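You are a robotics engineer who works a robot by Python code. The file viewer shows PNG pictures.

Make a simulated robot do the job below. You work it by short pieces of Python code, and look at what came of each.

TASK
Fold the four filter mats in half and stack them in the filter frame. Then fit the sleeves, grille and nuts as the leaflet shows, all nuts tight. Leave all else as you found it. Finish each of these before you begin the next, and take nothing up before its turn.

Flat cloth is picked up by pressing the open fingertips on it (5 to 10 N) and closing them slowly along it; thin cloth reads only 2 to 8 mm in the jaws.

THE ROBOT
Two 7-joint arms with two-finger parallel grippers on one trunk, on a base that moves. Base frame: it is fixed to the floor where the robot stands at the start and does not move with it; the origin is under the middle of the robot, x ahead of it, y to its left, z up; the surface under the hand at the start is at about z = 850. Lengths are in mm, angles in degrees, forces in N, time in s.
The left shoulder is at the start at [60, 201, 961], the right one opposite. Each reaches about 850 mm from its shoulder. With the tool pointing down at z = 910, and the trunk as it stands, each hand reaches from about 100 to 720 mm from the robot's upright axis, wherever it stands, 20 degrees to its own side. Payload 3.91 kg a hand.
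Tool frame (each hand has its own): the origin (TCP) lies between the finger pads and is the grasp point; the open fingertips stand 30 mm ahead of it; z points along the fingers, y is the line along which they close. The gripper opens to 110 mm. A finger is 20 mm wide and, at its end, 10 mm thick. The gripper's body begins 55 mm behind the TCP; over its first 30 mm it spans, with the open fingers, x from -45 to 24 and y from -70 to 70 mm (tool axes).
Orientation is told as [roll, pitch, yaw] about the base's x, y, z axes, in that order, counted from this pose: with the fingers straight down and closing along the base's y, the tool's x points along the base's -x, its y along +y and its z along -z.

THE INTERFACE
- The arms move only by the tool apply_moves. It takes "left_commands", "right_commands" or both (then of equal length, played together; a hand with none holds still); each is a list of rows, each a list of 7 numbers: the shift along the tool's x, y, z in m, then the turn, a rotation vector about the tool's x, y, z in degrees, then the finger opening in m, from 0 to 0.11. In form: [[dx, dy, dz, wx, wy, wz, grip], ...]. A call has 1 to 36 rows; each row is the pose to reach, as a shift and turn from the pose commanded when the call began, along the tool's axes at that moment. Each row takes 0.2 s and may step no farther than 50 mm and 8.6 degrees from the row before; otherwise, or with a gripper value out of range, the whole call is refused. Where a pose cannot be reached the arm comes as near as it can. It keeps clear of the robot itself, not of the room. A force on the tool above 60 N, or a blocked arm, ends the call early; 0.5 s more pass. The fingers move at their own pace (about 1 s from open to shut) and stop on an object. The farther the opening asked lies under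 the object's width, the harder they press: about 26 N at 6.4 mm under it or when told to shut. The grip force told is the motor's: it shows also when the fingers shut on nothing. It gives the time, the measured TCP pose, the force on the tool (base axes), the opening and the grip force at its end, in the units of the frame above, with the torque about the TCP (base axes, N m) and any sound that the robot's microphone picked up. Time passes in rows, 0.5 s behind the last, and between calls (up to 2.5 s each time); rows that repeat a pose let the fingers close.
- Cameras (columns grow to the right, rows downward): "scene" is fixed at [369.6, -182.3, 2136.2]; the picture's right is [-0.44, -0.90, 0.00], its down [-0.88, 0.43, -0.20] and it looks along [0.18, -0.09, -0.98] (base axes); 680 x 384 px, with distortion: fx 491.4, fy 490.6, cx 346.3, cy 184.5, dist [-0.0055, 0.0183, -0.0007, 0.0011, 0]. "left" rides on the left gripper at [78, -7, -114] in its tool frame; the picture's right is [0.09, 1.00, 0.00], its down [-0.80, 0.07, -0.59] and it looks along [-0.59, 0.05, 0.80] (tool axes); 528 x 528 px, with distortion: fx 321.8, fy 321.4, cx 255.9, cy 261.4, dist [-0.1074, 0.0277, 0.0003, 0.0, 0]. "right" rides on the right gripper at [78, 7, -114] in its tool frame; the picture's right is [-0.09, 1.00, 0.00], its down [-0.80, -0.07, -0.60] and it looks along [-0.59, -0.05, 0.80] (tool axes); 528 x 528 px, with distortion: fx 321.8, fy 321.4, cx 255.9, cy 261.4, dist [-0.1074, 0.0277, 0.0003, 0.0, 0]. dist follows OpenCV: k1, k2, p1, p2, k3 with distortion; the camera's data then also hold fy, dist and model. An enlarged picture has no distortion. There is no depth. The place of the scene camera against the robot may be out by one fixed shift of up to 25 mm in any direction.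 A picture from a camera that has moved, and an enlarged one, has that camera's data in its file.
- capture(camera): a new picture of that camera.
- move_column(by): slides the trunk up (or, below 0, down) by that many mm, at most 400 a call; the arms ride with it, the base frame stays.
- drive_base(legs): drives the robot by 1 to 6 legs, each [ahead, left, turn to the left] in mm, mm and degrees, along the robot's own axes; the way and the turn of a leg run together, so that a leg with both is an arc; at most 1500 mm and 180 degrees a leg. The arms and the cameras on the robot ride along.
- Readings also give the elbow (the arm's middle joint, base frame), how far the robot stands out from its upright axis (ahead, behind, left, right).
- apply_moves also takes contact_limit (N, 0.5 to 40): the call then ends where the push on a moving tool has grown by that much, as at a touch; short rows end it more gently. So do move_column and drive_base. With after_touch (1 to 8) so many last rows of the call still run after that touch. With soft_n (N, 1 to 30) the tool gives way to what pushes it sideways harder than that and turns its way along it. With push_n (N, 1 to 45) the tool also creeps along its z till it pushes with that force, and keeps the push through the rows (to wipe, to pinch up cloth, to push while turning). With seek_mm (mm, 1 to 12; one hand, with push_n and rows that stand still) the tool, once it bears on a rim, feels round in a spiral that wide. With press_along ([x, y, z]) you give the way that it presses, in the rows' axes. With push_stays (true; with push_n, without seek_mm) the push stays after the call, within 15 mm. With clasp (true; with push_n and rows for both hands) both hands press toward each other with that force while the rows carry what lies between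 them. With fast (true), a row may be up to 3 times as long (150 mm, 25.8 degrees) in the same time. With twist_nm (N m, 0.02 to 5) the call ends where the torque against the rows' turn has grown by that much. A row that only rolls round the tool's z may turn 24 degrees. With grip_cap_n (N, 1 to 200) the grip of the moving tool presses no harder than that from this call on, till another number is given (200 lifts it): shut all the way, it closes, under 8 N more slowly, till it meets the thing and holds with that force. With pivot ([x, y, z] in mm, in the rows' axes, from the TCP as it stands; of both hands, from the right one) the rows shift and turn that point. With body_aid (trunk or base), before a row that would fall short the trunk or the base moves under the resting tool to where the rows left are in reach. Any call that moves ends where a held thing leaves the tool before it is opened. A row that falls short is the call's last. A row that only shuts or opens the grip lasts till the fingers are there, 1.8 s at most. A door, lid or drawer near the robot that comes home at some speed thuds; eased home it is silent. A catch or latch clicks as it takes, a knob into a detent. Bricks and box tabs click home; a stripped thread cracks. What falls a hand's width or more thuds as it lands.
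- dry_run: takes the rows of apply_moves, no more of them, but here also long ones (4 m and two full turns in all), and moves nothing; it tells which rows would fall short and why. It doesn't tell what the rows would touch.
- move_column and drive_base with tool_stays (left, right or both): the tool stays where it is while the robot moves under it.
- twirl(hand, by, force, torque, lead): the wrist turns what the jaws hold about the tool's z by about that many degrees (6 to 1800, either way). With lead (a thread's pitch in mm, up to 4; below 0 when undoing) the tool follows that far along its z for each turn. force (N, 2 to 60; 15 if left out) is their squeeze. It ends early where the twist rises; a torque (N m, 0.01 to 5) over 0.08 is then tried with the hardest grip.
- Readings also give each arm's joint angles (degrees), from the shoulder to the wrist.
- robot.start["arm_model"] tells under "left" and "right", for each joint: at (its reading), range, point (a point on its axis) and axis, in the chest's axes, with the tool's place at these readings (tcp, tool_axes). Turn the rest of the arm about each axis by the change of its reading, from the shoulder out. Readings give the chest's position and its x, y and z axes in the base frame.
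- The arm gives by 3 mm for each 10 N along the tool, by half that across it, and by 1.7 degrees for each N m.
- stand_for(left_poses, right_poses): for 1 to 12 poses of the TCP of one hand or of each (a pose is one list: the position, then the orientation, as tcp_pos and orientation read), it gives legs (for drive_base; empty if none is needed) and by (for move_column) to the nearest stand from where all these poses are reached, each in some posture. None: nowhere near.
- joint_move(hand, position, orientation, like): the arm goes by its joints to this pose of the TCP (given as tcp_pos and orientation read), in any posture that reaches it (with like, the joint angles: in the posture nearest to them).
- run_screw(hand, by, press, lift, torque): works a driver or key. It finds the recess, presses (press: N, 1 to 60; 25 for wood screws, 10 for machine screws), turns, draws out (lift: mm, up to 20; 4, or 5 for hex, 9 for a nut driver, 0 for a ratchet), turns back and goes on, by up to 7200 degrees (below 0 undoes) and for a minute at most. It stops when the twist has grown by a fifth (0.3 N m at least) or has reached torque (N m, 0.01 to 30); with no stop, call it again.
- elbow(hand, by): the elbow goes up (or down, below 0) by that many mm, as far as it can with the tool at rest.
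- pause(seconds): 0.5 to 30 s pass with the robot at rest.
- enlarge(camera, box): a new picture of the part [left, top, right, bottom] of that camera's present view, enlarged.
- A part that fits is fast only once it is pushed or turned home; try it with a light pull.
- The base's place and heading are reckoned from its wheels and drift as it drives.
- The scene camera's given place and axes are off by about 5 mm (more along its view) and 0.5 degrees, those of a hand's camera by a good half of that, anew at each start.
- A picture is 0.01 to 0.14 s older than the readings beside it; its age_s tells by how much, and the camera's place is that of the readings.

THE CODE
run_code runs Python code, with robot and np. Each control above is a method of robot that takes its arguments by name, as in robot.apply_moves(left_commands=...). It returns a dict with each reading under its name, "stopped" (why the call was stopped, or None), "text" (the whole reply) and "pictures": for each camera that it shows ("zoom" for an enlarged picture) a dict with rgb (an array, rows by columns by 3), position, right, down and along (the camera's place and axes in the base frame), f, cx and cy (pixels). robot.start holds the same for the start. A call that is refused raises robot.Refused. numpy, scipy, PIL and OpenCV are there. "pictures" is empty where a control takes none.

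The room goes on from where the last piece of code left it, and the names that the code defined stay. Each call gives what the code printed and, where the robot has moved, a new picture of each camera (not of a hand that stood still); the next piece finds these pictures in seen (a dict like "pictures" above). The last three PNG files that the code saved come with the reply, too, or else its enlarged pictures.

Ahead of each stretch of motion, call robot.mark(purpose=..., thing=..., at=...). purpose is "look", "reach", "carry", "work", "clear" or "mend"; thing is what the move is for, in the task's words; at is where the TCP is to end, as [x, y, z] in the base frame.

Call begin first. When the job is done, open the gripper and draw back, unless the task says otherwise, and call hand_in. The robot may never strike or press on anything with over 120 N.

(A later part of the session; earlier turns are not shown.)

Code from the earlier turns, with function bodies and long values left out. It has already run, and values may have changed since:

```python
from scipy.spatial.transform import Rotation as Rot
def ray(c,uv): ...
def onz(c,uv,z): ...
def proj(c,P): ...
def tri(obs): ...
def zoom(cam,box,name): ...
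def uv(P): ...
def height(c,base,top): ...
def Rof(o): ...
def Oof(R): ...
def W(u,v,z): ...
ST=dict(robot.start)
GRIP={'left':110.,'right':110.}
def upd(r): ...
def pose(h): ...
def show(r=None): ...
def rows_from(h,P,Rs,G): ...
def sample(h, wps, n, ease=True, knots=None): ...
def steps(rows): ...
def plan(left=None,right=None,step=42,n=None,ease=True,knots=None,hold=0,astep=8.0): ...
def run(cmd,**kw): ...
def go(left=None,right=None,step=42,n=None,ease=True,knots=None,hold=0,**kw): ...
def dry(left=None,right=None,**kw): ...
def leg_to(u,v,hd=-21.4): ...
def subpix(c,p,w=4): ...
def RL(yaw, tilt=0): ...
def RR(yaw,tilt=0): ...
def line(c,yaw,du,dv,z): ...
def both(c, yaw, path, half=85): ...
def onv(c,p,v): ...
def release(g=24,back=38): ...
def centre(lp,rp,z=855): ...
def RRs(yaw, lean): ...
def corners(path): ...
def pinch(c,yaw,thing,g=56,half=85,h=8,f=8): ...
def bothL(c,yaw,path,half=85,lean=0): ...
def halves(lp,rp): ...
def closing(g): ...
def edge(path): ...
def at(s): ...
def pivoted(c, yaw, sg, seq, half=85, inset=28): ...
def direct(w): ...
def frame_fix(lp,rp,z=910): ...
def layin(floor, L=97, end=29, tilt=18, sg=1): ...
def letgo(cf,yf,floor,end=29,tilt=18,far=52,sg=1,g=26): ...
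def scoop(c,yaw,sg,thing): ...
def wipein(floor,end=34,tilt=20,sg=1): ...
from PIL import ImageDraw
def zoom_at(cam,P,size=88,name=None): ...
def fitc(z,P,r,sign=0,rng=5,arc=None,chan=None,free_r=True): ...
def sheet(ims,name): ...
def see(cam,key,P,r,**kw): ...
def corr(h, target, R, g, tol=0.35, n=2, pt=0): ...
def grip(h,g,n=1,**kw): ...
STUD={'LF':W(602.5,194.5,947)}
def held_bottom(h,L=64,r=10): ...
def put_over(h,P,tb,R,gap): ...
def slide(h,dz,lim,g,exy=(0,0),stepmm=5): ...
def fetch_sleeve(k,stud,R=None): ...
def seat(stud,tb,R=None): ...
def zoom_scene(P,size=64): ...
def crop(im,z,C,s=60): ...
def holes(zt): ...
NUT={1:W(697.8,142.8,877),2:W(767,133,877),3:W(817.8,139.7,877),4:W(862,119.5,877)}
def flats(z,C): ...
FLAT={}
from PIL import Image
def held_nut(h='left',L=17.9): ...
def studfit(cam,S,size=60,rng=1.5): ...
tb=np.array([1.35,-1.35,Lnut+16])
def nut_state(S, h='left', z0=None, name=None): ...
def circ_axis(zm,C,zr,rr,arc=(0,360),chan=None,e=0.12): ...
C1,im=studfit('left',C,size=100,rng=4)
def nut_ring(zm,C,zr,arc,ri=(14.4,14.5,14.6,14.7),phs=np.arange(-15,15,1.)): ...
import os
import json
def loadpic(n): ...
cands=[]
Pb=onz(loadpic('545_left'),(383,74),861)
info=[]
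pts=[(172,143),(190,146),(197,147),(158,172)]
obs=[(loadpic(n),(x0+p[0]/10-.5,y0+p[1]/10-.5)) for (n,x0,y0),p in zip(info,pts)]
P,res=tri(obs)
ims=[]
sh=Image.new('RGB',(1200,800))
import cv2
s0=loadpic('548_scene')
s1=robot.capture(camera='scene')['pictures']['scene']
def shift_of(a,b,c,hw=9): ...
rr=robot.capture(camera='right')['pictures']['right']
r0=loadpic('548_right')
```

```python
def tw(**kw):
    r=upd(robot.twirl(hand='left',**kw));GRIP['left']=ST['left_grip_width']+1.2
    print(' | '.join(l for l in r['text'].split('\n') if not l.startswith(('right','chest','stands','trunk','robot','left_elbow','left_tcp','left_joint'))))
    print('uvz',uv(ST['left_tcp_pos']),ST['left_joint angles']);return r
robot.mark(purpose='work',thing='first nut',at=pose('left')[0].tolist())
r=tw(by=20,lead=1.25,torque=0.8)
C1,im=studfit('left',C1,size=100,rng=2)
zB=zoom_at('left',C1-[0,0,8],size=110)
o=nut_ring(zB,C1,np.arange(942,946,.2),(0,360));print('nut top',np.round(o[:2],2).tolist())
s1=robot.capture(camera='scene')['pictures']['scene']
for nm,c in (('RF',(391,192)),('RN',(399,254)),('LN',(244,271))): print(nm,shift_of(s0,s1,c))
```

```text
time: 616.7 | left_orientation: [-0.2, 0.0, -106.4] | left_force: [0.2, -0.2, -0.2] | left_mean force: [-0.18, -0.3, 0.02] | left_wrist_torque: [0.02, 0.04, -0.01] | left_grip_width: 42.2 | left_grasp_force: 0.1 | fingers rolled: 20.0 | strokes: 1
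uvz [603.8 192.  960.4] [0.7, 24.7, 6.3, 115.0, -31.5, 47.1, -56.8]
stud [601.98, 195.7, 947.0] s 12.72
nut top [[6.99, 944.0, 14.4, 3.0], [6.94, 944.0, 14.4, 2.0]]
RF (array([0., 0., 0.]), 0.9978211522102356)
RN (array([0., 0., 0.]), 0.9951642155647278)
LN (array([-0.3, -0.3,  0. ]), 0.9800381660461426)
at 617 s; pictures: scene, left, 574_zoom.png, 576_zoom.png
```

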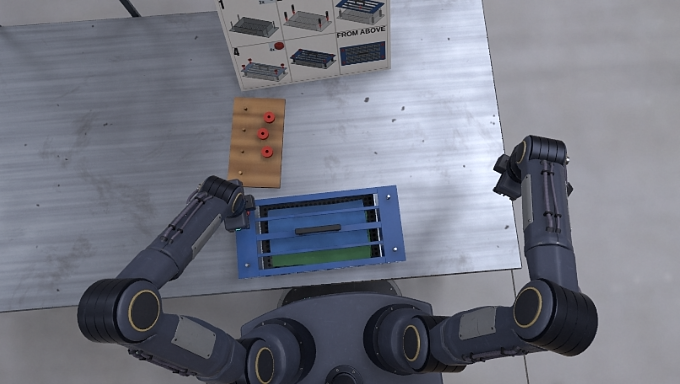

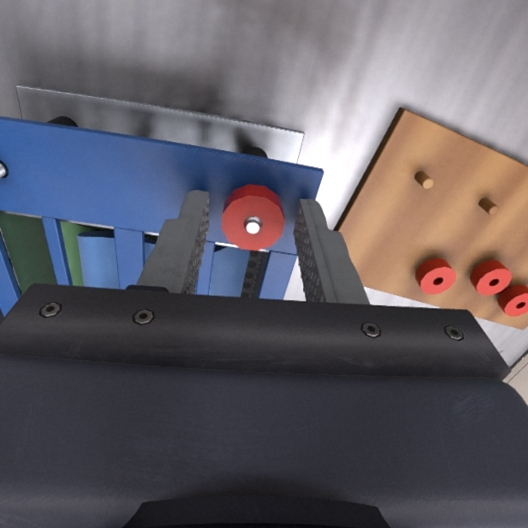

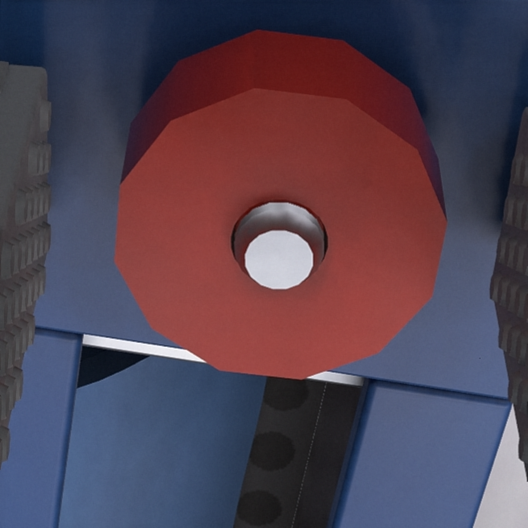

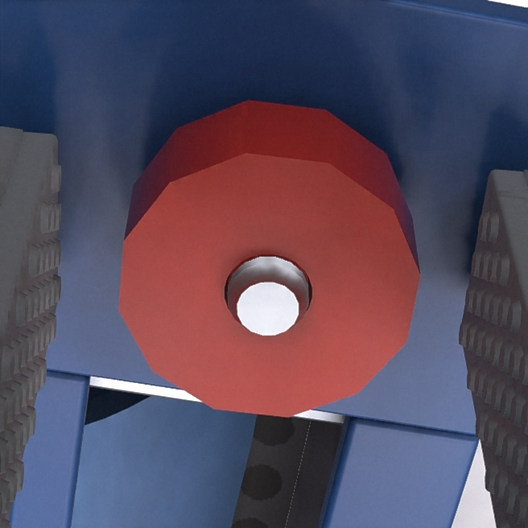

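```python
def take_nut(k,name,via):
    p,R=pose('left');N=NUT[k];y=FLAT[k]
    P=N+Rot.from_euler('z',y,degrees=True).apply(W(1.4,-3.6,0));P[2]=894.5
    wps=[(p+[0,0,32],R,GRIP['left'])]+via+[(P+W(-3,1,42),RL(y),40)]
    cmd=plan(left=wps+[(P+[0,0,22],RL(y),40)],step=42)
    robot.mark(purpose='reach',thing=name,at=P.tolist())
    r=run(cmd)
    C,im=see('left','N%d'%k,N,4.3,sign=1,rng=3)
    P=C+Rot.from_euler('z',y,degrees=True).apply(W(1.4,-3.3,0));P[2]=894.5
    r=go(left=[(P,RL(y),40)],step=10,hold=1)
    print('before grip',uv(ST['left_tcp_pos']),ST['left_force'])
    if r.get('stopped'): return
    r=grip('left',0,1);show(r)
    L=pose('left')[0][2]-877
    t,im2=held_nut(L=L);sheet([im,im2],'chk');return L,t
print(uv(NUT[2]),FLAT)
Lnut,t0=take_nut(2,'second nut',[(W(680,165,990),RL(0),40)])
```

```text
[767.3 132.8 877. ] {1: np.float64(1.0), 2: np.float64(-6.0), 3: np.float64(13.0), 4: np.float64(12.0)}
N2 [767.37, 132.59, 877.0] r 4.33 s 8.6
before grip [769.  129.7 894.1] [0.1, -0.2, -0.2]
left uvz [769.  129.4 894.6] o [  -0.1   -0.4 -117.4] F [ 0.1 -0.5  0.1] T [0.07, 0.01, 0.0] w 27.7 gf 26.0 q [ -2.   55.2   8.5  76.7 -32.6  55.8 -68.5]
right uvz [ 590.9 -420.8 1060.5] o [ 0.   0.2 33.7] F [ 0.2 -0.2  0.1] T [0.03, 0.05, -0.04] w 38.7 gf 0.0 q [  9.9  10.3 -14.9  97.8 -17.5  64.7 -73. ]
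base uv [202.5  -9.1] -21.6 chest z 1090.8 t 620.9
nut hole in tool [2.67, -1.44, 17.6] r 4.34 s 8.8
at 621 s; pictures: scene, left, chk.png
```

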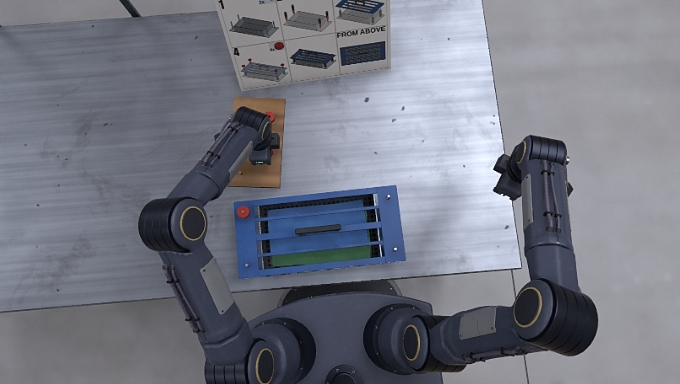

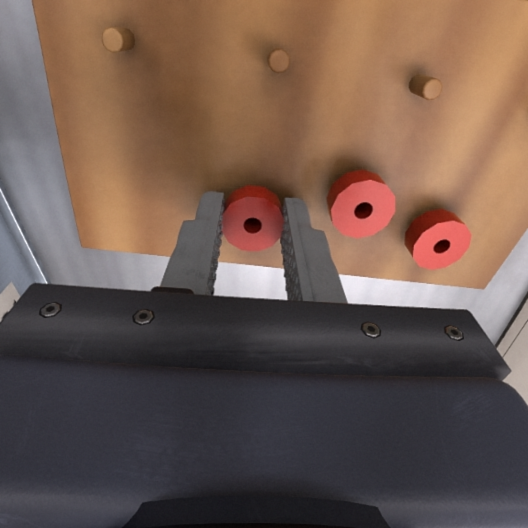

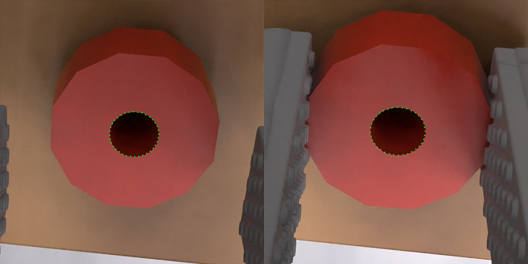

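```python
p,R=pose('left')
for key in ('RN','RF','LN'):
    S=STUD[key];P=S.copy();P[2]=962
    for sg in (1,-1):
        Ps=[p+[0,0,110],P+[0,0,40],P,P,P,P];Rs=[R,RL(0),RL(0),RL(40*sg),RL(80*sg),RL(120*sg)]
        rows=rows_from('left',Ps,Rs,[0]*6)
        t=robot.dry_run(left_commands=rows)['text'];print(key,sg,t[:400])
```

```text
RN 1 every row is in reach
RN -1 every row is in reach
RF 1 every row is in reach
RF -1 every row is in reach
LN 1 every row is in reach
LN -1 every row is in reach
at 621 s; pictures: scene
```

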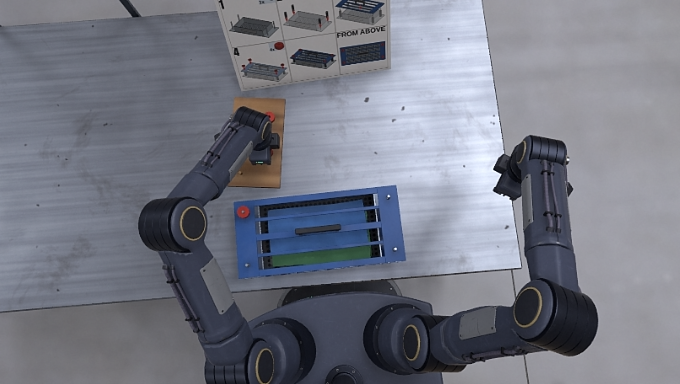

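```python
def carry_nut(key,name,via,yaw=0):
    global tb
    S=STUD[key];p,R=pose('left');tb=np.array([t0[0],t0[1],Lnut+18])
    Pf=put_over('left',S,tb,RL(yaw),0);Ph=Pf+RL(yaw)@[-12,0,0]+[0,0,18]
    robot.mark(purpose='carry',thing=name,at=Pf.tolist())
    r=go(left=[(p+W(-3,0,50),R,0)]+via+[(Ph,RL(yaw),0)],step=42,hold=1);show(r)
    t,im1=held_nut(L=Lnut);C,im2=studfit('left',S,rng=3)
    sheet([im1,im2],'chk');return t,C
t1,C=carry_nut('RN','second nut',[(W(700,62,1005),RL(-4),0),(W(560,-85,1012),RL(-1),0)])
```

```text
left uvz [ 470.5 -179.   998.5] o [   0.1   -0.1 -111.1] F [ 0.1  0.  -0.5] T [-0.01, 0.02, -0.01] w 27.7 gf 26.0 q [-50.6  48.9  16.   94.9 -24.9  58.3  -9.5]
right uvz [ 590.9 -421.1 1060.3] o [ 0.1  0.2 33.7] F [ 0.2 -0.2  0. ] T [0.03, 0.05, -0.03] w 38.7 gf 0.1 q [  9.9  10.4 -14.8  97.8 -17.5  64.7 -72.9]
base uv [202.5  -9.1] -21.6 chest z 1090.8 t 624.6
nut hole in tool [2.55, -1.42, 17.6] r 4.34 s 6.6
stud [469.57, -163.29, 947.0] s 8.30
at 625 s; pictures: scene, left, chk.png
```

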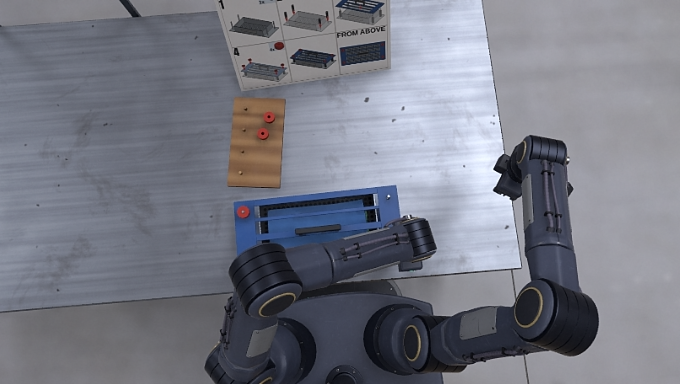

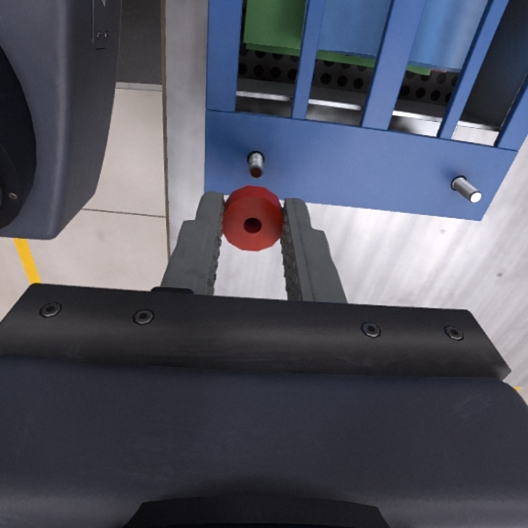

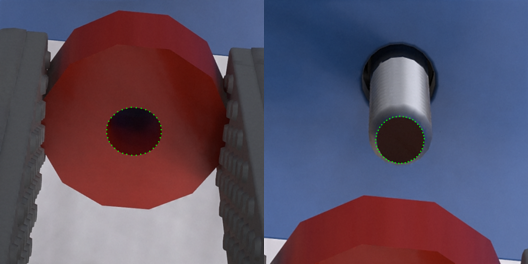

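```python
def set_nut(key,name,t1,C,yaw=0):
    global tb
    STUD[key]=C;tb=np.array([t1[0]+0.2,t1[1],Lnut+18])
    Pf=put_over('left',C,tb,RL(yaw),0)
    robot.mark(purpose='carry',thing=name,at=(Pf-[0,0,16]).tolist())
    r=go(left=[(Pf+[0,0,4],RL(yaw),0)],step=10,hold=1)
    p,R=pose('left');e=uv(C)-uv(p+R@tb);print('err',e)
    r=slide('left',p[2]-(949+Lnut)+3,3.5,0,exy=(0.9*e[0],0.9*e[1]),stepmm=2)
    p,R=pose('left');e=uv(C)-uv(p+R@tb);print('err',e,'F',ST['left_force'],'uvz',uv(p),'w',ST['left_grip_width'])
    t,im=held_nut(L=Lnut);im.save('a.png');return r
r=set_nut('RN','second nut',t1,C)
```

```text
err [-0.8 -0.1 -4.4]
STOPPED: stopped in row 6 (left hand): the force on the tool changed by as much as was asked; the commanded pose now lies on the row's line, as far along as the tool got
err [-0.2 -0.4  2.9] F [0.1, -0.1, -0.2] uvz [ 471.1 -165.6  979.7] w 27.7
nut hole in tool [2.75, -1.41, 17.6] r 4.34 s 6.9
at 627 s; pictures: scene, left, a.png
```

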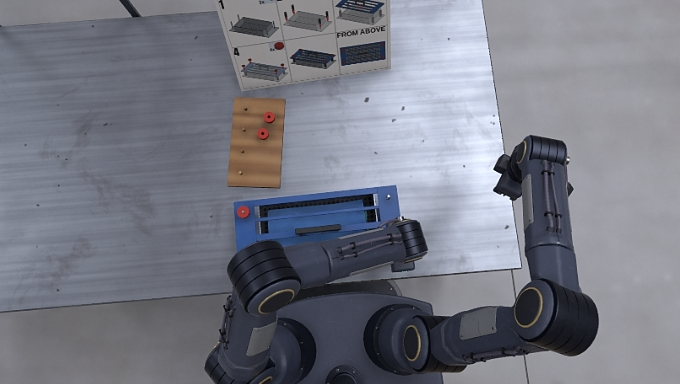

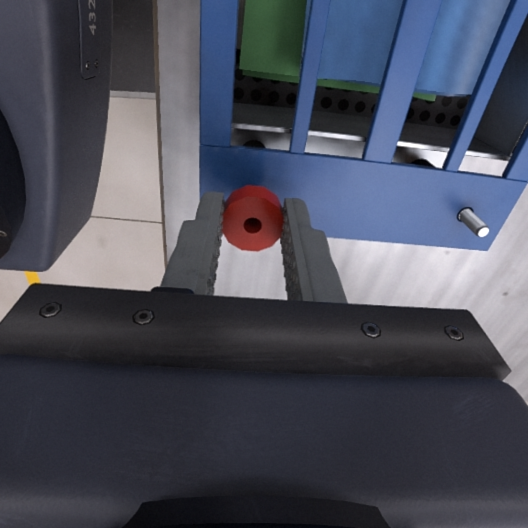

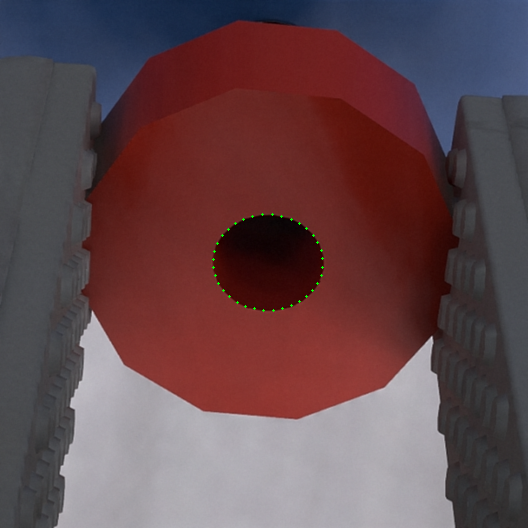

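```python
p,R=pose('left')
r=slide('left',p[2]-(949+Lnut)+3,4,0,exy=(-0.1,-0.3),stepmm=2)
p,R=pose('left');e=uv(C)-uv(p+R@tb);print('err',e,'F',ST['left_force'],'uvz',uv(p),'w',ST['left_grip_width'])
t,im=held_nut(L=Lnut);im.save('a.png')
```

```text
err [-0.3  0.  18.1] F [0.4, 1.0, 0.3] uvz [ 471.3 -166.1  964.5] w 27.1
nut hole in tool [1.67, -1.35, 17.6] r 4.42 s 6.2
at 629 s; pictures: scene, left, a.png
```

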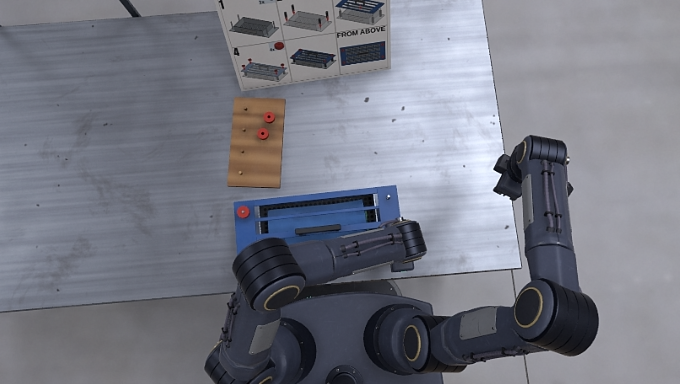

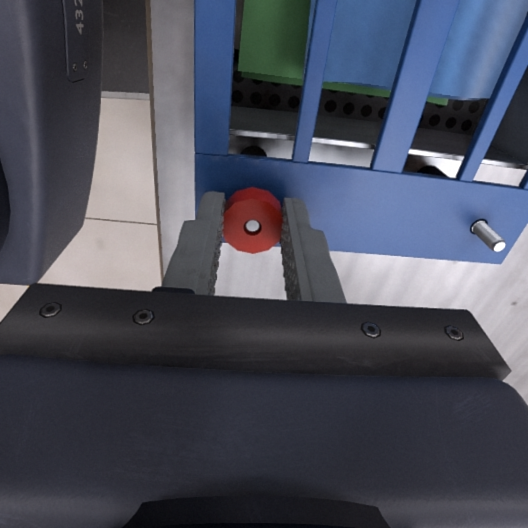

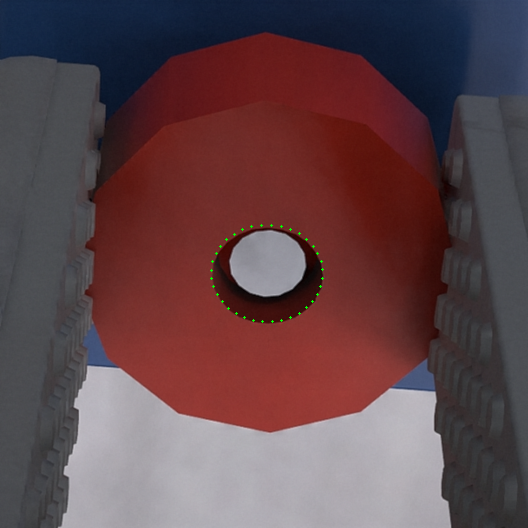

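```python
def tighten(key,name,torque=0.5):
    pA=pose('left')[0].copy()
    robot.mark(purpose='work',thing=name,at=(pA-[0,0,5]).tolist())
    r=tw(by=1800,lead=1.25,torque=torque)
    C1,im=studfit('left',STUD[key],size=100,rng=4)
    zB=zoom_at('left',C1-[0,0,8],size=110)
    o=nut_ring(zB,C1,np.arange(942,950,.2),(0,360));print('nut top',np.round(o[:2],2).tolist())
    Image.fromarray(zB['rgb']).save('a.png');return r
r=tighten('RN','second nut')
```

```text
time: 685.7 | left_orientation: [-0.2, 0.9, 77.5] | left_force: [0.3, -0.6, -0.6] | left_mean force: [-0.52, -0.6, -0.96] | left_wrist_torque: [0.07, 0.04, 0.0] | left_grip_width: 42.2 | left_grasp_force: 0.2 | fingers rolled: 1430.0 | strokes: 9
uvz [ 471.8 -167.2  959.6] [-28.0, 61.6, 46.0, 99.7, -55.5, 65.7, -159.7]
stud [471.57, -159.89, 947.0] s 2.73
nut top [[1.67, 945.4, 14.5, -1.0], [1.67, 945.4, 14.5, -2.0]]
at 686 s; pictures: scene, left, a.png
```

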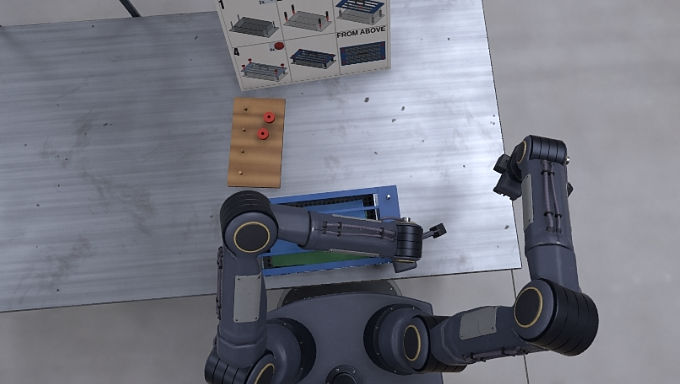

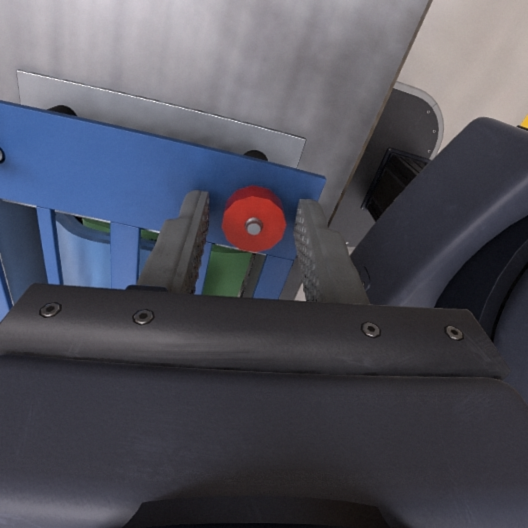

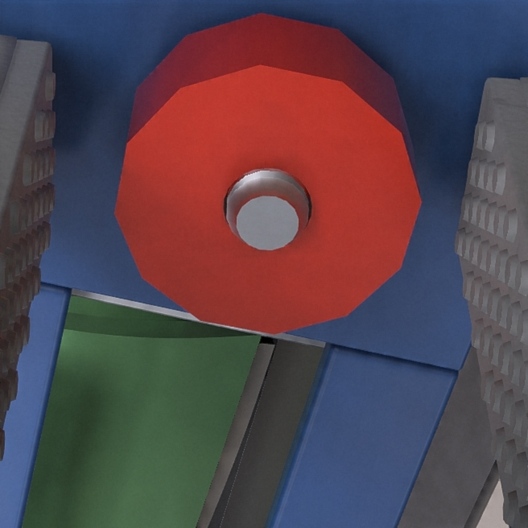

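```python
print(r['stopped'],'|',r['text'][-300:])
def check_nut():
    p,R=pose('left');P=p+R@[3.4,-1.5,0];P[2]=947
    C1,im=studfit('left',P,size=100,rng=3)
    zB=zoom_at('left',C1-[0,0,8],size=110)
    o=nut_ring(zB,C1,np.arange(942,950,.2),(0,360));print('nut top',np.round(o[:2],2).tolist())
    Image.fromarray(zB['rgb']).save('a.png')
check_nut()
robot.mark(purpose='work',thing='second nut',at=pose('left')[0].tolist())
r=tw(by=300,lead=1.25,torque=0.5)
check_nut()
```

```text
None |  1400.0]
trunk travel left (down, up): [-535.0, 55.0]
robot x, y, heading: [185.2, -82.3, -21.6]
stands out: [450.0, 290.0, 290.0, 500.0]
chest position: [185.7, -82.0, 1090.8]
chest axes: [[0.9311, -0.3648, -0.0016], [0.3648, 0.9311, 0.0013], [0.001, -0.0018, 1.0]]
fingers rolled: 1430.0
strokes: 9
stud [474.03, -169.69, 947.0] s 8.86
nut top [[7.34, 944.0, 14.5, 2.0], [7.32, 944.0, 14.5, 1.0]]
time: 706.9 | left_orientation: [0.8, 0.6, 138.0] | left_force: [0.2, -0.5, -0.4] | left_mean force: [-0.07, -0.46, 0.21] | left_wrist_torque: [0.06, 0.03, 0.0] | left_grip_width: 42.2 | left_grasp_force: 0.0 | fingers rolled: 300.0 | strokes: 3
uvz [ 469.9 -166.1  960. ] [-34.9, 56.3, 35.2, 100.2, -46.1, 58.9, -105.1]
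stud [475.51, -165.89, 947.0] s 9.65
nut top [[6.79, 943.8, 14.5, 10.0], [6.76, 944.0, 14.5, 10.0]]
at 707 s; pictures: scene, left, a.png
```

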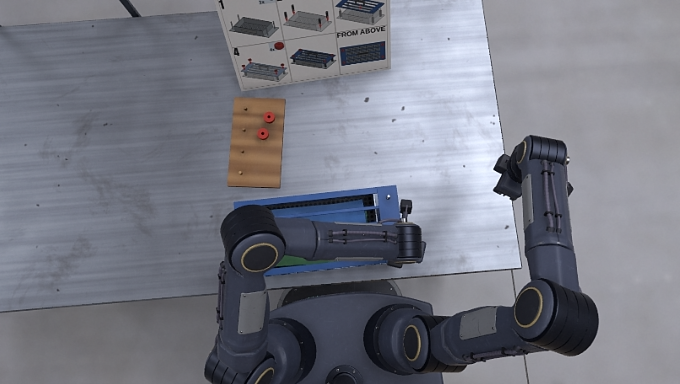

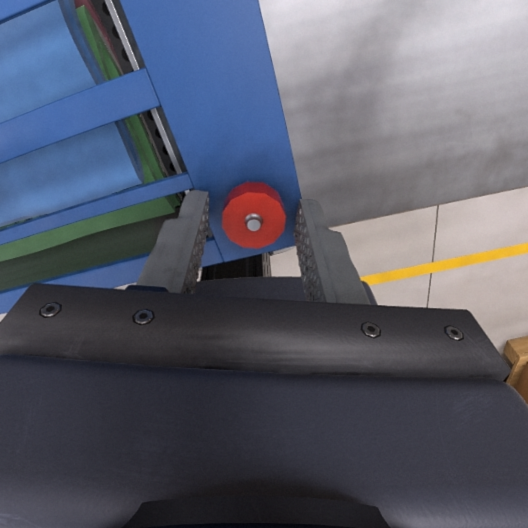

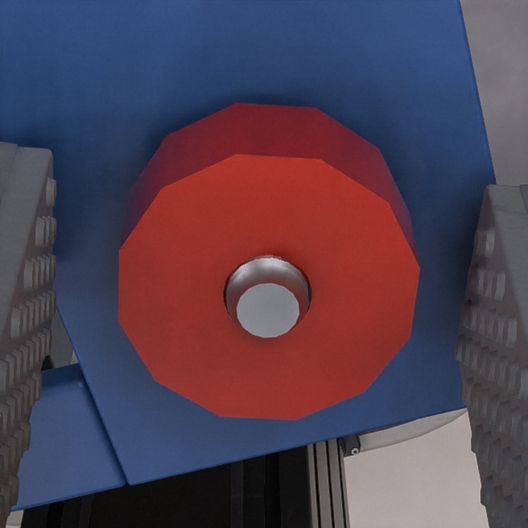

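```python
robot.mark(purpose='work',thing='second nut',at=pose('left')[0].tolist())
r=run({'left_commands':[[0.0014,0,0,0,0,0,0]]});print(ST['left_force'],ST['left_wrist_torque'],ST['left_grip_width'],ST['left_grasp_force'],ST['left_orientation'])
r=run({'left_commands':[[0,0,0,0,0,2*k,0] for k in range(1,9)]},twist_nm=0.5)
print(ST['left_force'],ST['left_wrist_torque'],ST['left_grip_width'],ST['left_grasp_force'],ST['left_orientation'],r['text'].split('\n')[-1])
check_nut()
```

```text
[-0.2, -0.6, -0.5] [0.03, 0.08, 0.03] 27.9 26.3 [0.7, 0.5, 138.0]
[0.1, -0.8, -0.2] [0.03, 0.06, 0.28] 29.0 25.9 [0.3, 1.0, 122.0] chest axes: [[0.931, -0.3649, -0.0015], [0.3649, 0.931, 0.0014], [0.0009, -0.0019, 1.0]]
stud [475.54, -167.1, 947.0] s 11.51
nut top [[6.18, 944.0, 14.4, 7.0], [6.13, 944.0, 14.4, 8.0]]
at 711 s; pictures: scene, left, a.png
```

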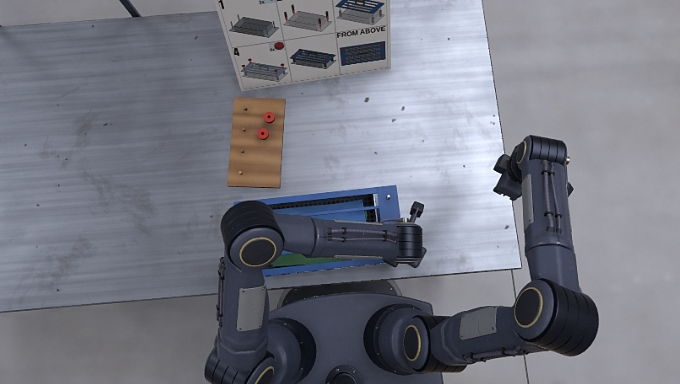

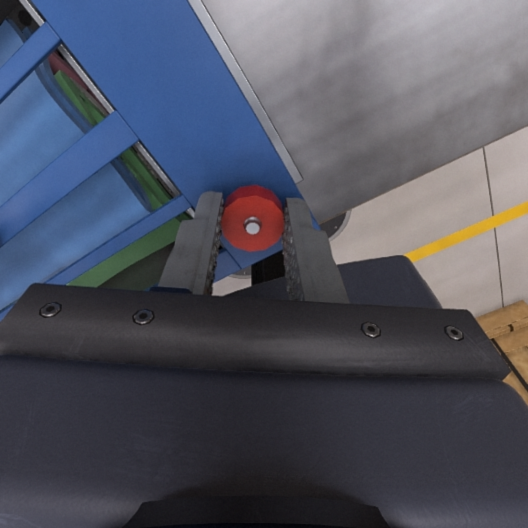

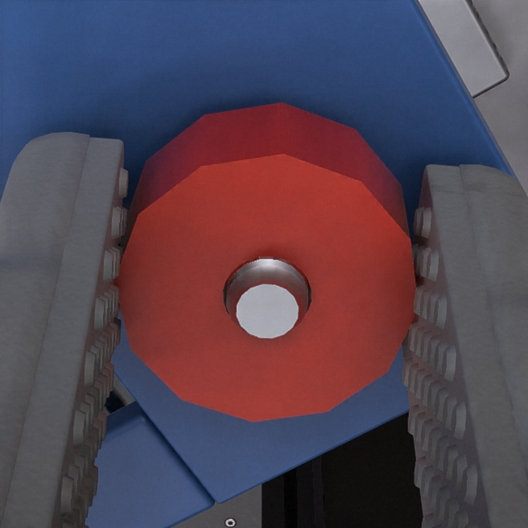

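```python
robot.mark(purpose='work',thing='second nut',at=pose('left')[0].tolist())
r=tw(by=60,lead=1.25,force=60,torque=0.5)
check_nut()
```

```text
time: 717.6 | left_orientation: [0.6, 0.4, 123.6] | left_force: [0.1, -0.5, -0.3] | left_mean force: [0.17, -0.19, 0.45] | left_wrist_torque: [0.06, 0.02, 0.0] | left_grip_width: 45.1 | left_grasp_force: 0.1 | fingers rolled: 60.0 | strokes: 2
uvz [ 471.3 -166.7  959.4] [-33.2, 57.5, 37.5, 99.7, -47.9, 60.5, -118.6]
stud [475.67, -166.94, 947.0] s 11.40
nut top [[7.05, 943.8, 14.5, -2.0], [7.04, 943.8, 14.4, -2.0]]
at 718 s; pictures: scene, left, a.png
```

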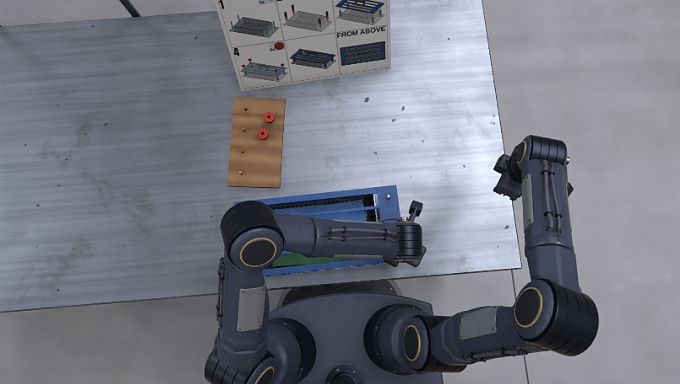

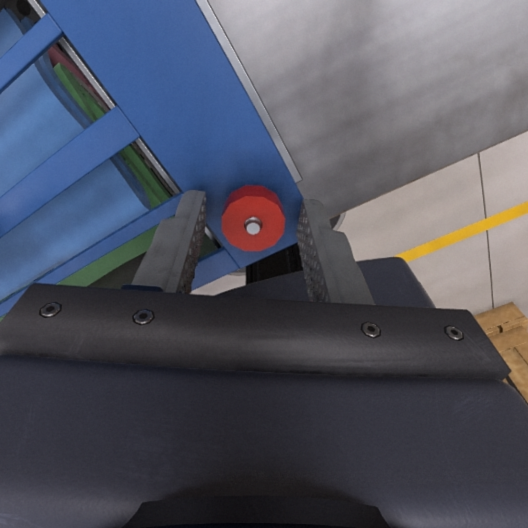

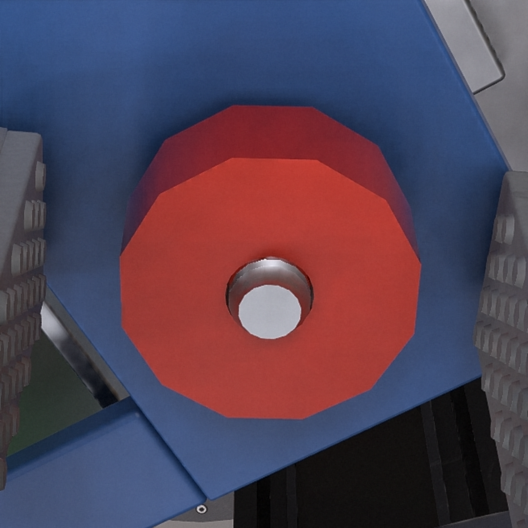

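```python
Lnut,t0=take_nut(3,'third nut',[(W(545,-100,1012),RL(-92),42),(W(720,65,995),RL(-22),40)])
```

```text
N3 [817.57, 139.16, 877.0] r 4.33 s 9.4
before grip [819.9 136.  894. ] [0.3, -0.4, -0.4]
left uvz [820.1 136.3 894.6] o [  0.1   0.3 -98.5] F [ 0.3 -0.4 -0.3] T [0.04, 0.05, 0.0] w 27.9 gf 26.2 q [ -3.7  61.9   4.7  61.2 -27.8  62.1 -56.9]
right uvz [ 590.9 -420.9 1060.4] o [ 0.   0.2 33.7] F [ 0.4 -0.1 -0.2] T [0.01, 0.07, -0.03] w 38.7 gf 0.2 q [  9.9  10.3 -14.9  97.9 -17.5  64.7 -73.1]
base uv [202.5  -9.1] -21.6 chest z 1090.8 t 725.2
nut hole in tool [3.23, -1.26, 17.61] r 4.34 s 8.7
at 725 s; pictures: scene, left, chk.png
```

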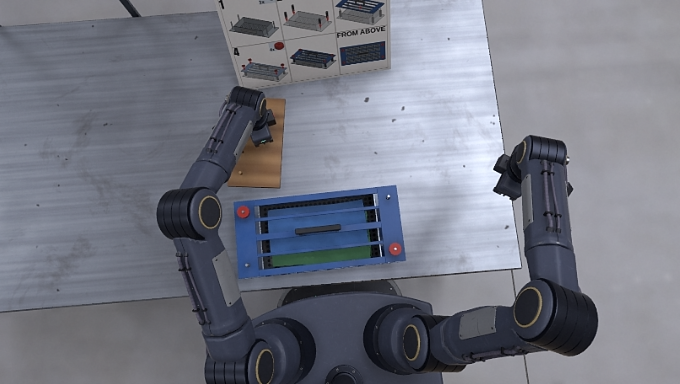

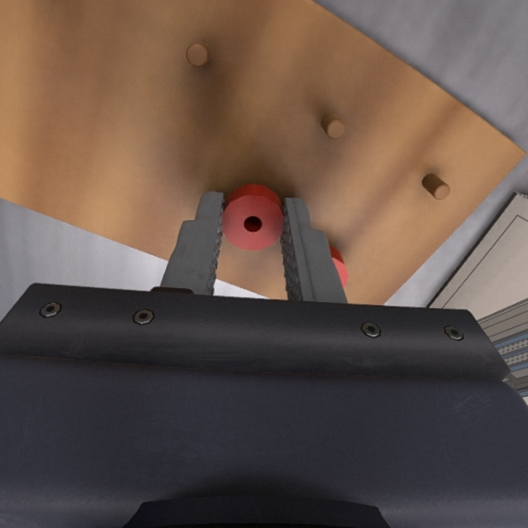

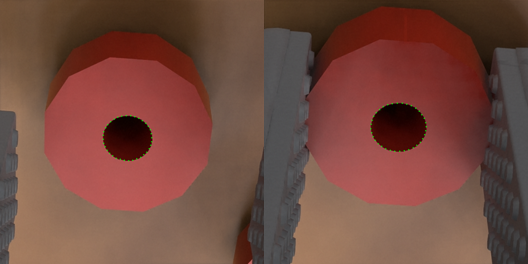

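```python
t1,C=carry_nut('RF','third nut',[(W(760,62,1000),RL(9),0),(W(660,-85,1010),RL(3),0)])
```

```text
left uvz [ 600.6 -178.9 1001.7] o [  -0.2   -0.4 -111.2] F [ 0.4 -0.3 -0.5] T [0.04, 0.06, 0.0] w 27.9 gf 25.9 q [-41.6  56.7  12.4  75.3 -24.9  66.6 -26.2]
right uvz [ 591.  -421.1 1060.3] o [ 0.   0.2 33.7] F [ 0.4  0.  -0.1] T [0.0, 0.07, -0.02] w 38.7 gf 0.0 q [  9.9  10.3 -14.8  97.8 -17.5  64.7 -72.9]
base uv [202.5  -9.1] -21.6 chest z 1090.8 t 728.8
nut hole in tool [3.42, -1.6, 17.59] r 4.38 s 7.1
stud [599.5, -164.08, 947.0] s 6.64
at 729 s; pictures: scene, left, chk.png
```

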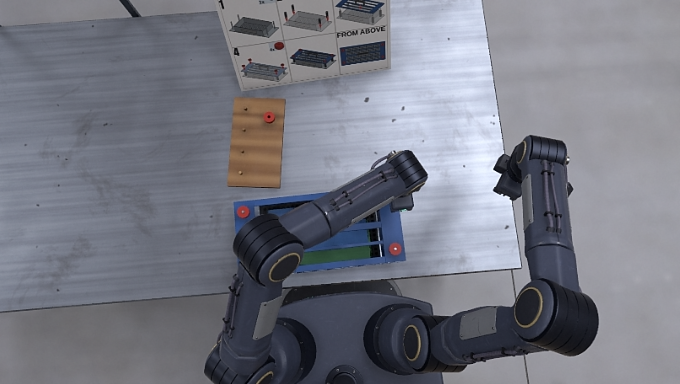

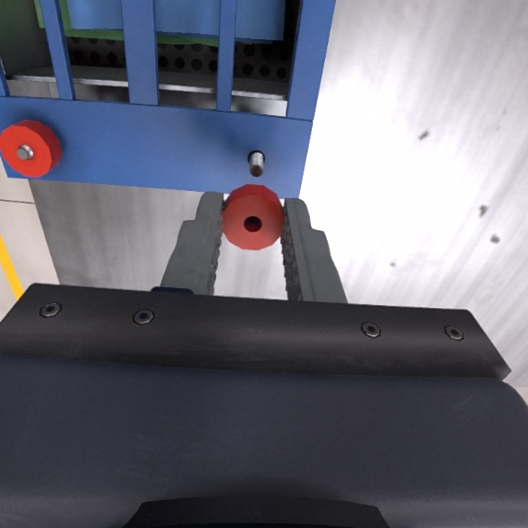

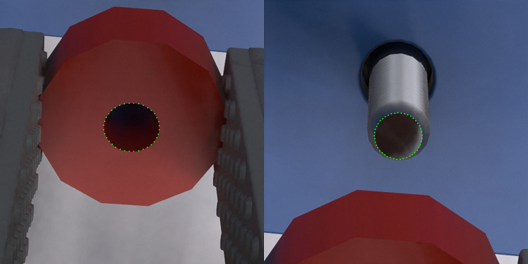

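```python
def set_nut(key,name,t1,C,yaw=0):
    global tb
    STUD[key]=C;tb=np.array([t1[0]+0.2,t1[1],Lnut+18])
    Pf=put_over('left',C,tb,RL(yaw),0)
    robot.mark(purpose='carry',thing=name,at=(Pf-[0,0,16]).tolist())
    r=go(left=[(Pf+[0,0,5],RL(yaw),0)],step=10,hold=1)
    p,R=pose('left');e=uv(C)-uv(p+R@tb);print('err',e)
    r=slide('left',p[2]-(949+Lnut)+2.5,6,0,exy=(0.9*e[0],0.9*e[1]),stepmm=2.5)
    p,R=pose('left');e=uv(C)-uv(p+R@tb);print('err',e,'F',ST['left_force'],'uvz',uv(p),'w',ST['left_grip_width'])
    t,im=held_nut(L=Lnut);im.save('a.png');return r
r=set_nut('RF','third nut',t1,C)
```

```text
err [ 0.3 -0.7 -4.7]
STOPPED: stopped in row 10 (left hand): the force on the tool changed by as much as was asked; the commanded pose now lies on the row's line, as far along as the tool got
err [-0.2  0.4 18.2] F [0.2, -0.8, -1.1] uvz [ 601.1 -168.2  964.4] w 27.1
nut hole in tool [3.5, -1.56, 17.6] r 3.85 s 4.4
at 732 s; pictures: scene, left, a.png
```

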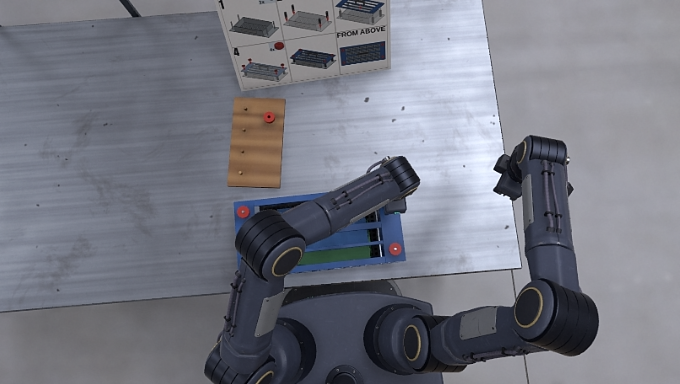

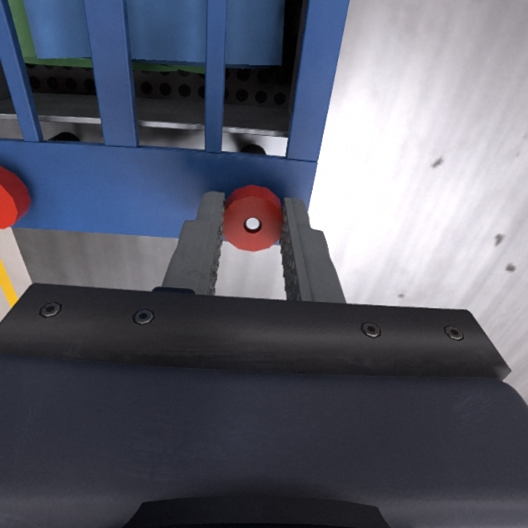

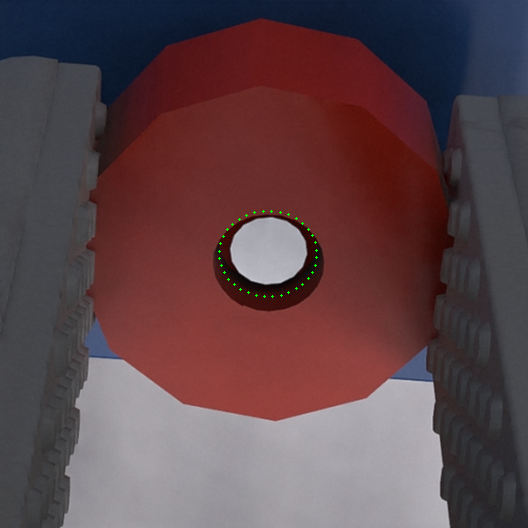

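```python
pA=pose('left')[0].copy()
robot.mark(purpose='work',thing='third nut',at=(pA-[0,0,5]).tolist())
r=tw(by=840,lead=1.25)
check_nut()
if 'stopped' not in r['text']:
    r=tw(by=760,lead=1.25,torque=0.6)
    check_nut()
```

```text
time: 765.5 | left_orientation: [0.3, 0.6, 128.2] | left_force: [0.3, -0.3, -0.2] | left_mean force: [-0.42, -0.53, -0.56] | left_wrist_torque: [0.02, 0.04, -0.01] | left_grip_width: 42.2 | left_grasp_force: 0.1 | fingers rolled: 840.0 | strokes: 6
uvz [ 601.6 -167.6  960.8] [-27.3, 63.0, 33.0, 80.1, -46.8, 67.5, -134.1]
stud [605.64, -167.56, 947.0] s 11.50
nut top [[6.75, 946.0, 14.4, -8.0], [6.72, 946.0, 14.5, -8.0]]
time: 809.6 | left_orientation: [0.1, -0.1, -47.9] | left_force: [0.1, -0.4, -0.1] | left_mean force: [0.15, -0.52, -0.54] | left_wrist_torque: [0.04, 0.02, 0.0] | left_grip_width: 42.2 | left_grasp_force: 0.1 | fingers rolled: 614.0 | strokes: 7 | stopped: the twist at the wrist rose to the torque asked for
uvz [ 602.2 -168.4  959.9] [-50.7, 58.5, -5.7, 79.3, -10.5, 57.4, 27.3]
stud [597.95, -167.82, 947.0] s 12.80
nut top [[6.56, 944.0, 14.5, -1.0], [6.54, 944.0, 14.5, 0.0]]
at 810 s; pictures: scene, left, a.png
```

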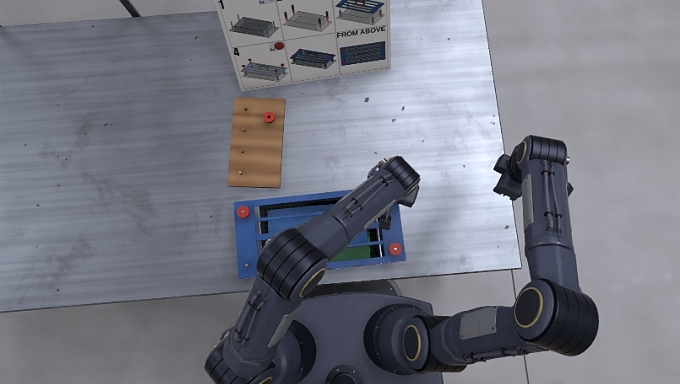

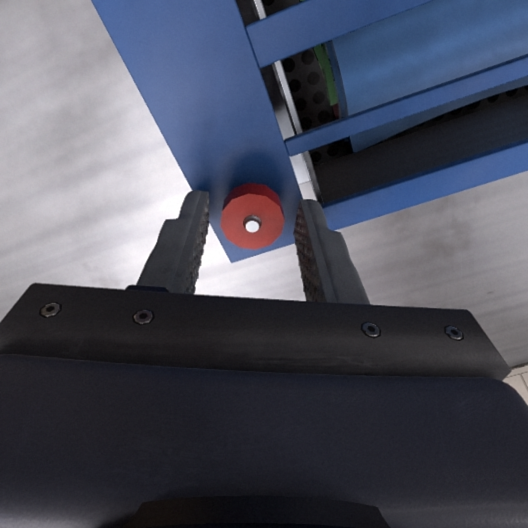

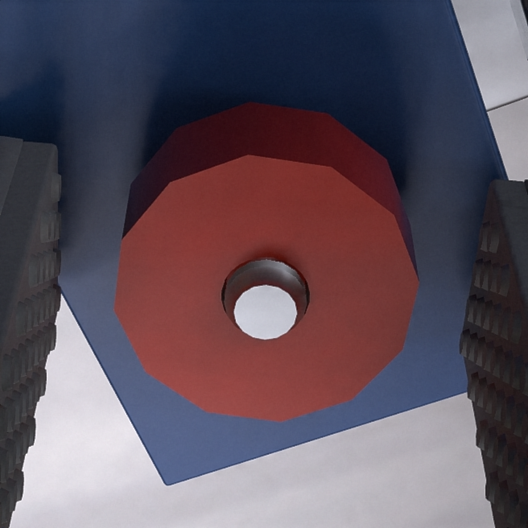

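```python
s1=robot.capture(camera='scene')['pictures']['scene']
for q in [(243,91),(390,68)]: print('leaflet foot',uv(onz(s1,q,851)))
print('nut4 in scene',uv(onz(s1,(269,117.5),877)),'board far edge',uv(onz(s1,(234,98),859)),uv(onz(s1,(285,99),859)))
z_=zoom('scene',[200,0,330,140],'lf')
n=[f[:-5] for f in sorted(os.listdir('pics')) if f.endswith('left.json')]
for k in n[-25:]: print(k,uv(loadpic(k)['position']),end='; ')
```

```text
leaflet foot [959.3 207.7 851. ]
leaflet foot [ 993.4 -206.1  851. ]
nut4 in scene [866.6 136.1 877. ] board far edge [937.5 231.7 859. ] [922.8  91.9 859. ]
614_left [ 490.3 -241.1 1074.7]; 615_left [ 490.3 -241.1 1074.7]; 617_left [ 490.3 -241.1 1074.7]; 620_left [ 545.2 -184.6 1074.7]; 622_left [ 545.2 -184.6 1074.7]; 624_left [ 545.2 -184.6 1074.7]; 627_left [ 537.1 -205.8 1074.9]; 629_left [ 537.1 -205.8 1074.9]; 631_left [ 537.1 -205.8 1074.9]; 633_left [ 539.7 -203.7 1073.7]; 635_left [ 539.7 -203.7 1073.7]; 637_left [ 539.7 -203.7 1073.7]; 639_left [ 797.8  211.4 1030.2]; 643_left [ 796.3  210.9 1008.8]; 645_left [ 796.3  210.9 1008.8]; 647_left [ 593.9  -99.4 1115. ]; 649_left [ 593.9  -99.4 1115. ]; 651_left [ 593.9  -99.4 1115. ]; 654_left [ 594.4  -89.5 1078.3]; 656_left [ 594.4  -89.5 1078.3]; 658_left [ 672.1 -199.5 1075.4]; 660_left [ 672.1 -199.5 1075.4]; 663_left [ 529.2 -139.2 1073.7]; 665_left [ 529.2 -139.2 1073.7]; 667_left [ 529.2 -139.2 1073.7];
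at 810 s; pictures: lf.png
```

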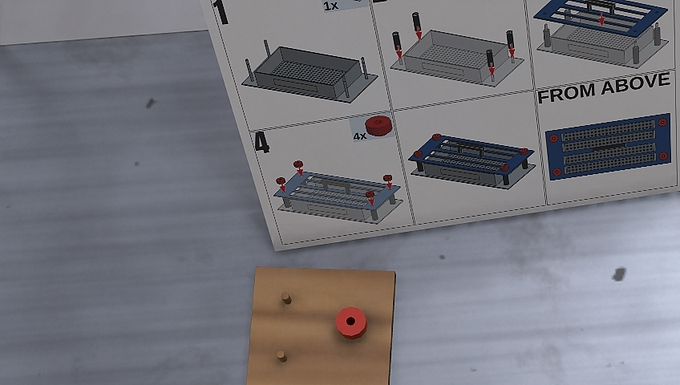

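```python
p,R=pose('left');P=NUT[4].copy();P[2]=894
t=robot.dry_run(left_commands=rows_from('left',[p+[0,0,40],P+[0,0,50],P],[R,RL(12),RL(12)],[40]*3))['text'];print(t)
if 'every row' in t:
    Lnut,t0=take_nut(4,'fourth nut',[(W(670,-100,1008),RL(50),42),(W(800,55,985),RL(22),40)])
```

```text
every row is in reach
N4 [862.02, 118.49, 877.0] r 4.33 s 9.2
before grip [863.8 115.1 894.8] [0.4, -0.5, -0.4]
left uvz [864.3 114.9 894.9] o [  0.   -0.1 -99.5] F [-0.1 -1.1  1.8] T [0.05, 0.07, 0.0] w 27.7 gf 26.2 q [ -6.5  71.3   2.2  42.5 -23.3  70.3 -62.1]
right uvz [ 590.8 -421.1 1060.4] o [ 0.   0.2 33.7] F [ 0.3 -0.3 -0.2] T [0.06, 0.06, -0.01] w 38.7 gf 0.1 q [ 10.   10.3 -14.9  97.9 -17.5  64.7 -73.1]
base uv [202.5  -9.1] -21.6 chest z 1090.9 t 815.1
nut hole in tool [4.21, -1.37, 17.9] r 4.34 s 8.5
at 815 s; pictures: scene, left, chk.png
```

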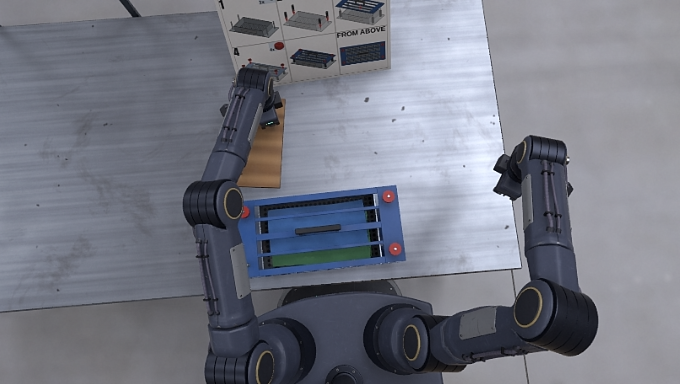

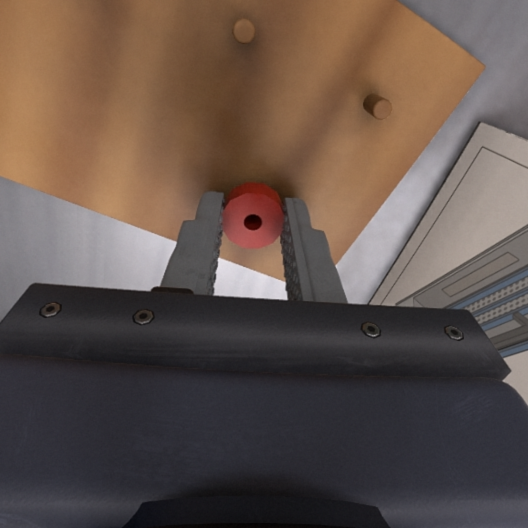

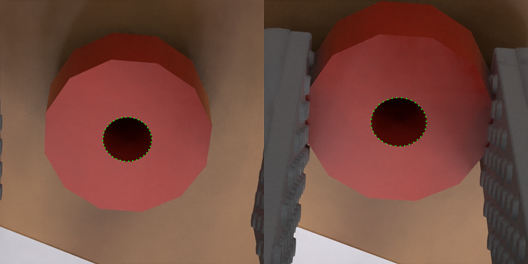

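```python
t1,C=carry_nut('LN','fourth nut',[(W(770,134,1000),RL(9),0),(W(590,163,1010),RL(3),0)])
```

```text
left uvz [473.  181.4 998.9] o [   0.    -0.1 -111.4] F [ 0.3 -0.7 -0.4] T [0.1, 0.04, 0.0] w 27.7 gf 26.4 q [ -9.2   2.    4.2 137.  -26.3  48.9 -57.8]
right uvz [ 591.1 -420.6 1060.4] o [ 0.   0.2 33.7] F [ 0.4 -0.3 -0.4] T [0.06, 0.06, -0.01] w 38.7 gf 0.1 q [  9.9  10.5 -14.8  97.6 -17.4  64.7 -73. ]
base uv [202.5  -9.1] -21.6 chest z 1090.8 t 818.8
nut hole in tool [4.13, -1.41, 17.9] r 4.36 s 7.5
stud [472.11, 196.69, 947.0] s 7.89
at 819 s; pictures: scene, left, chk.png
```

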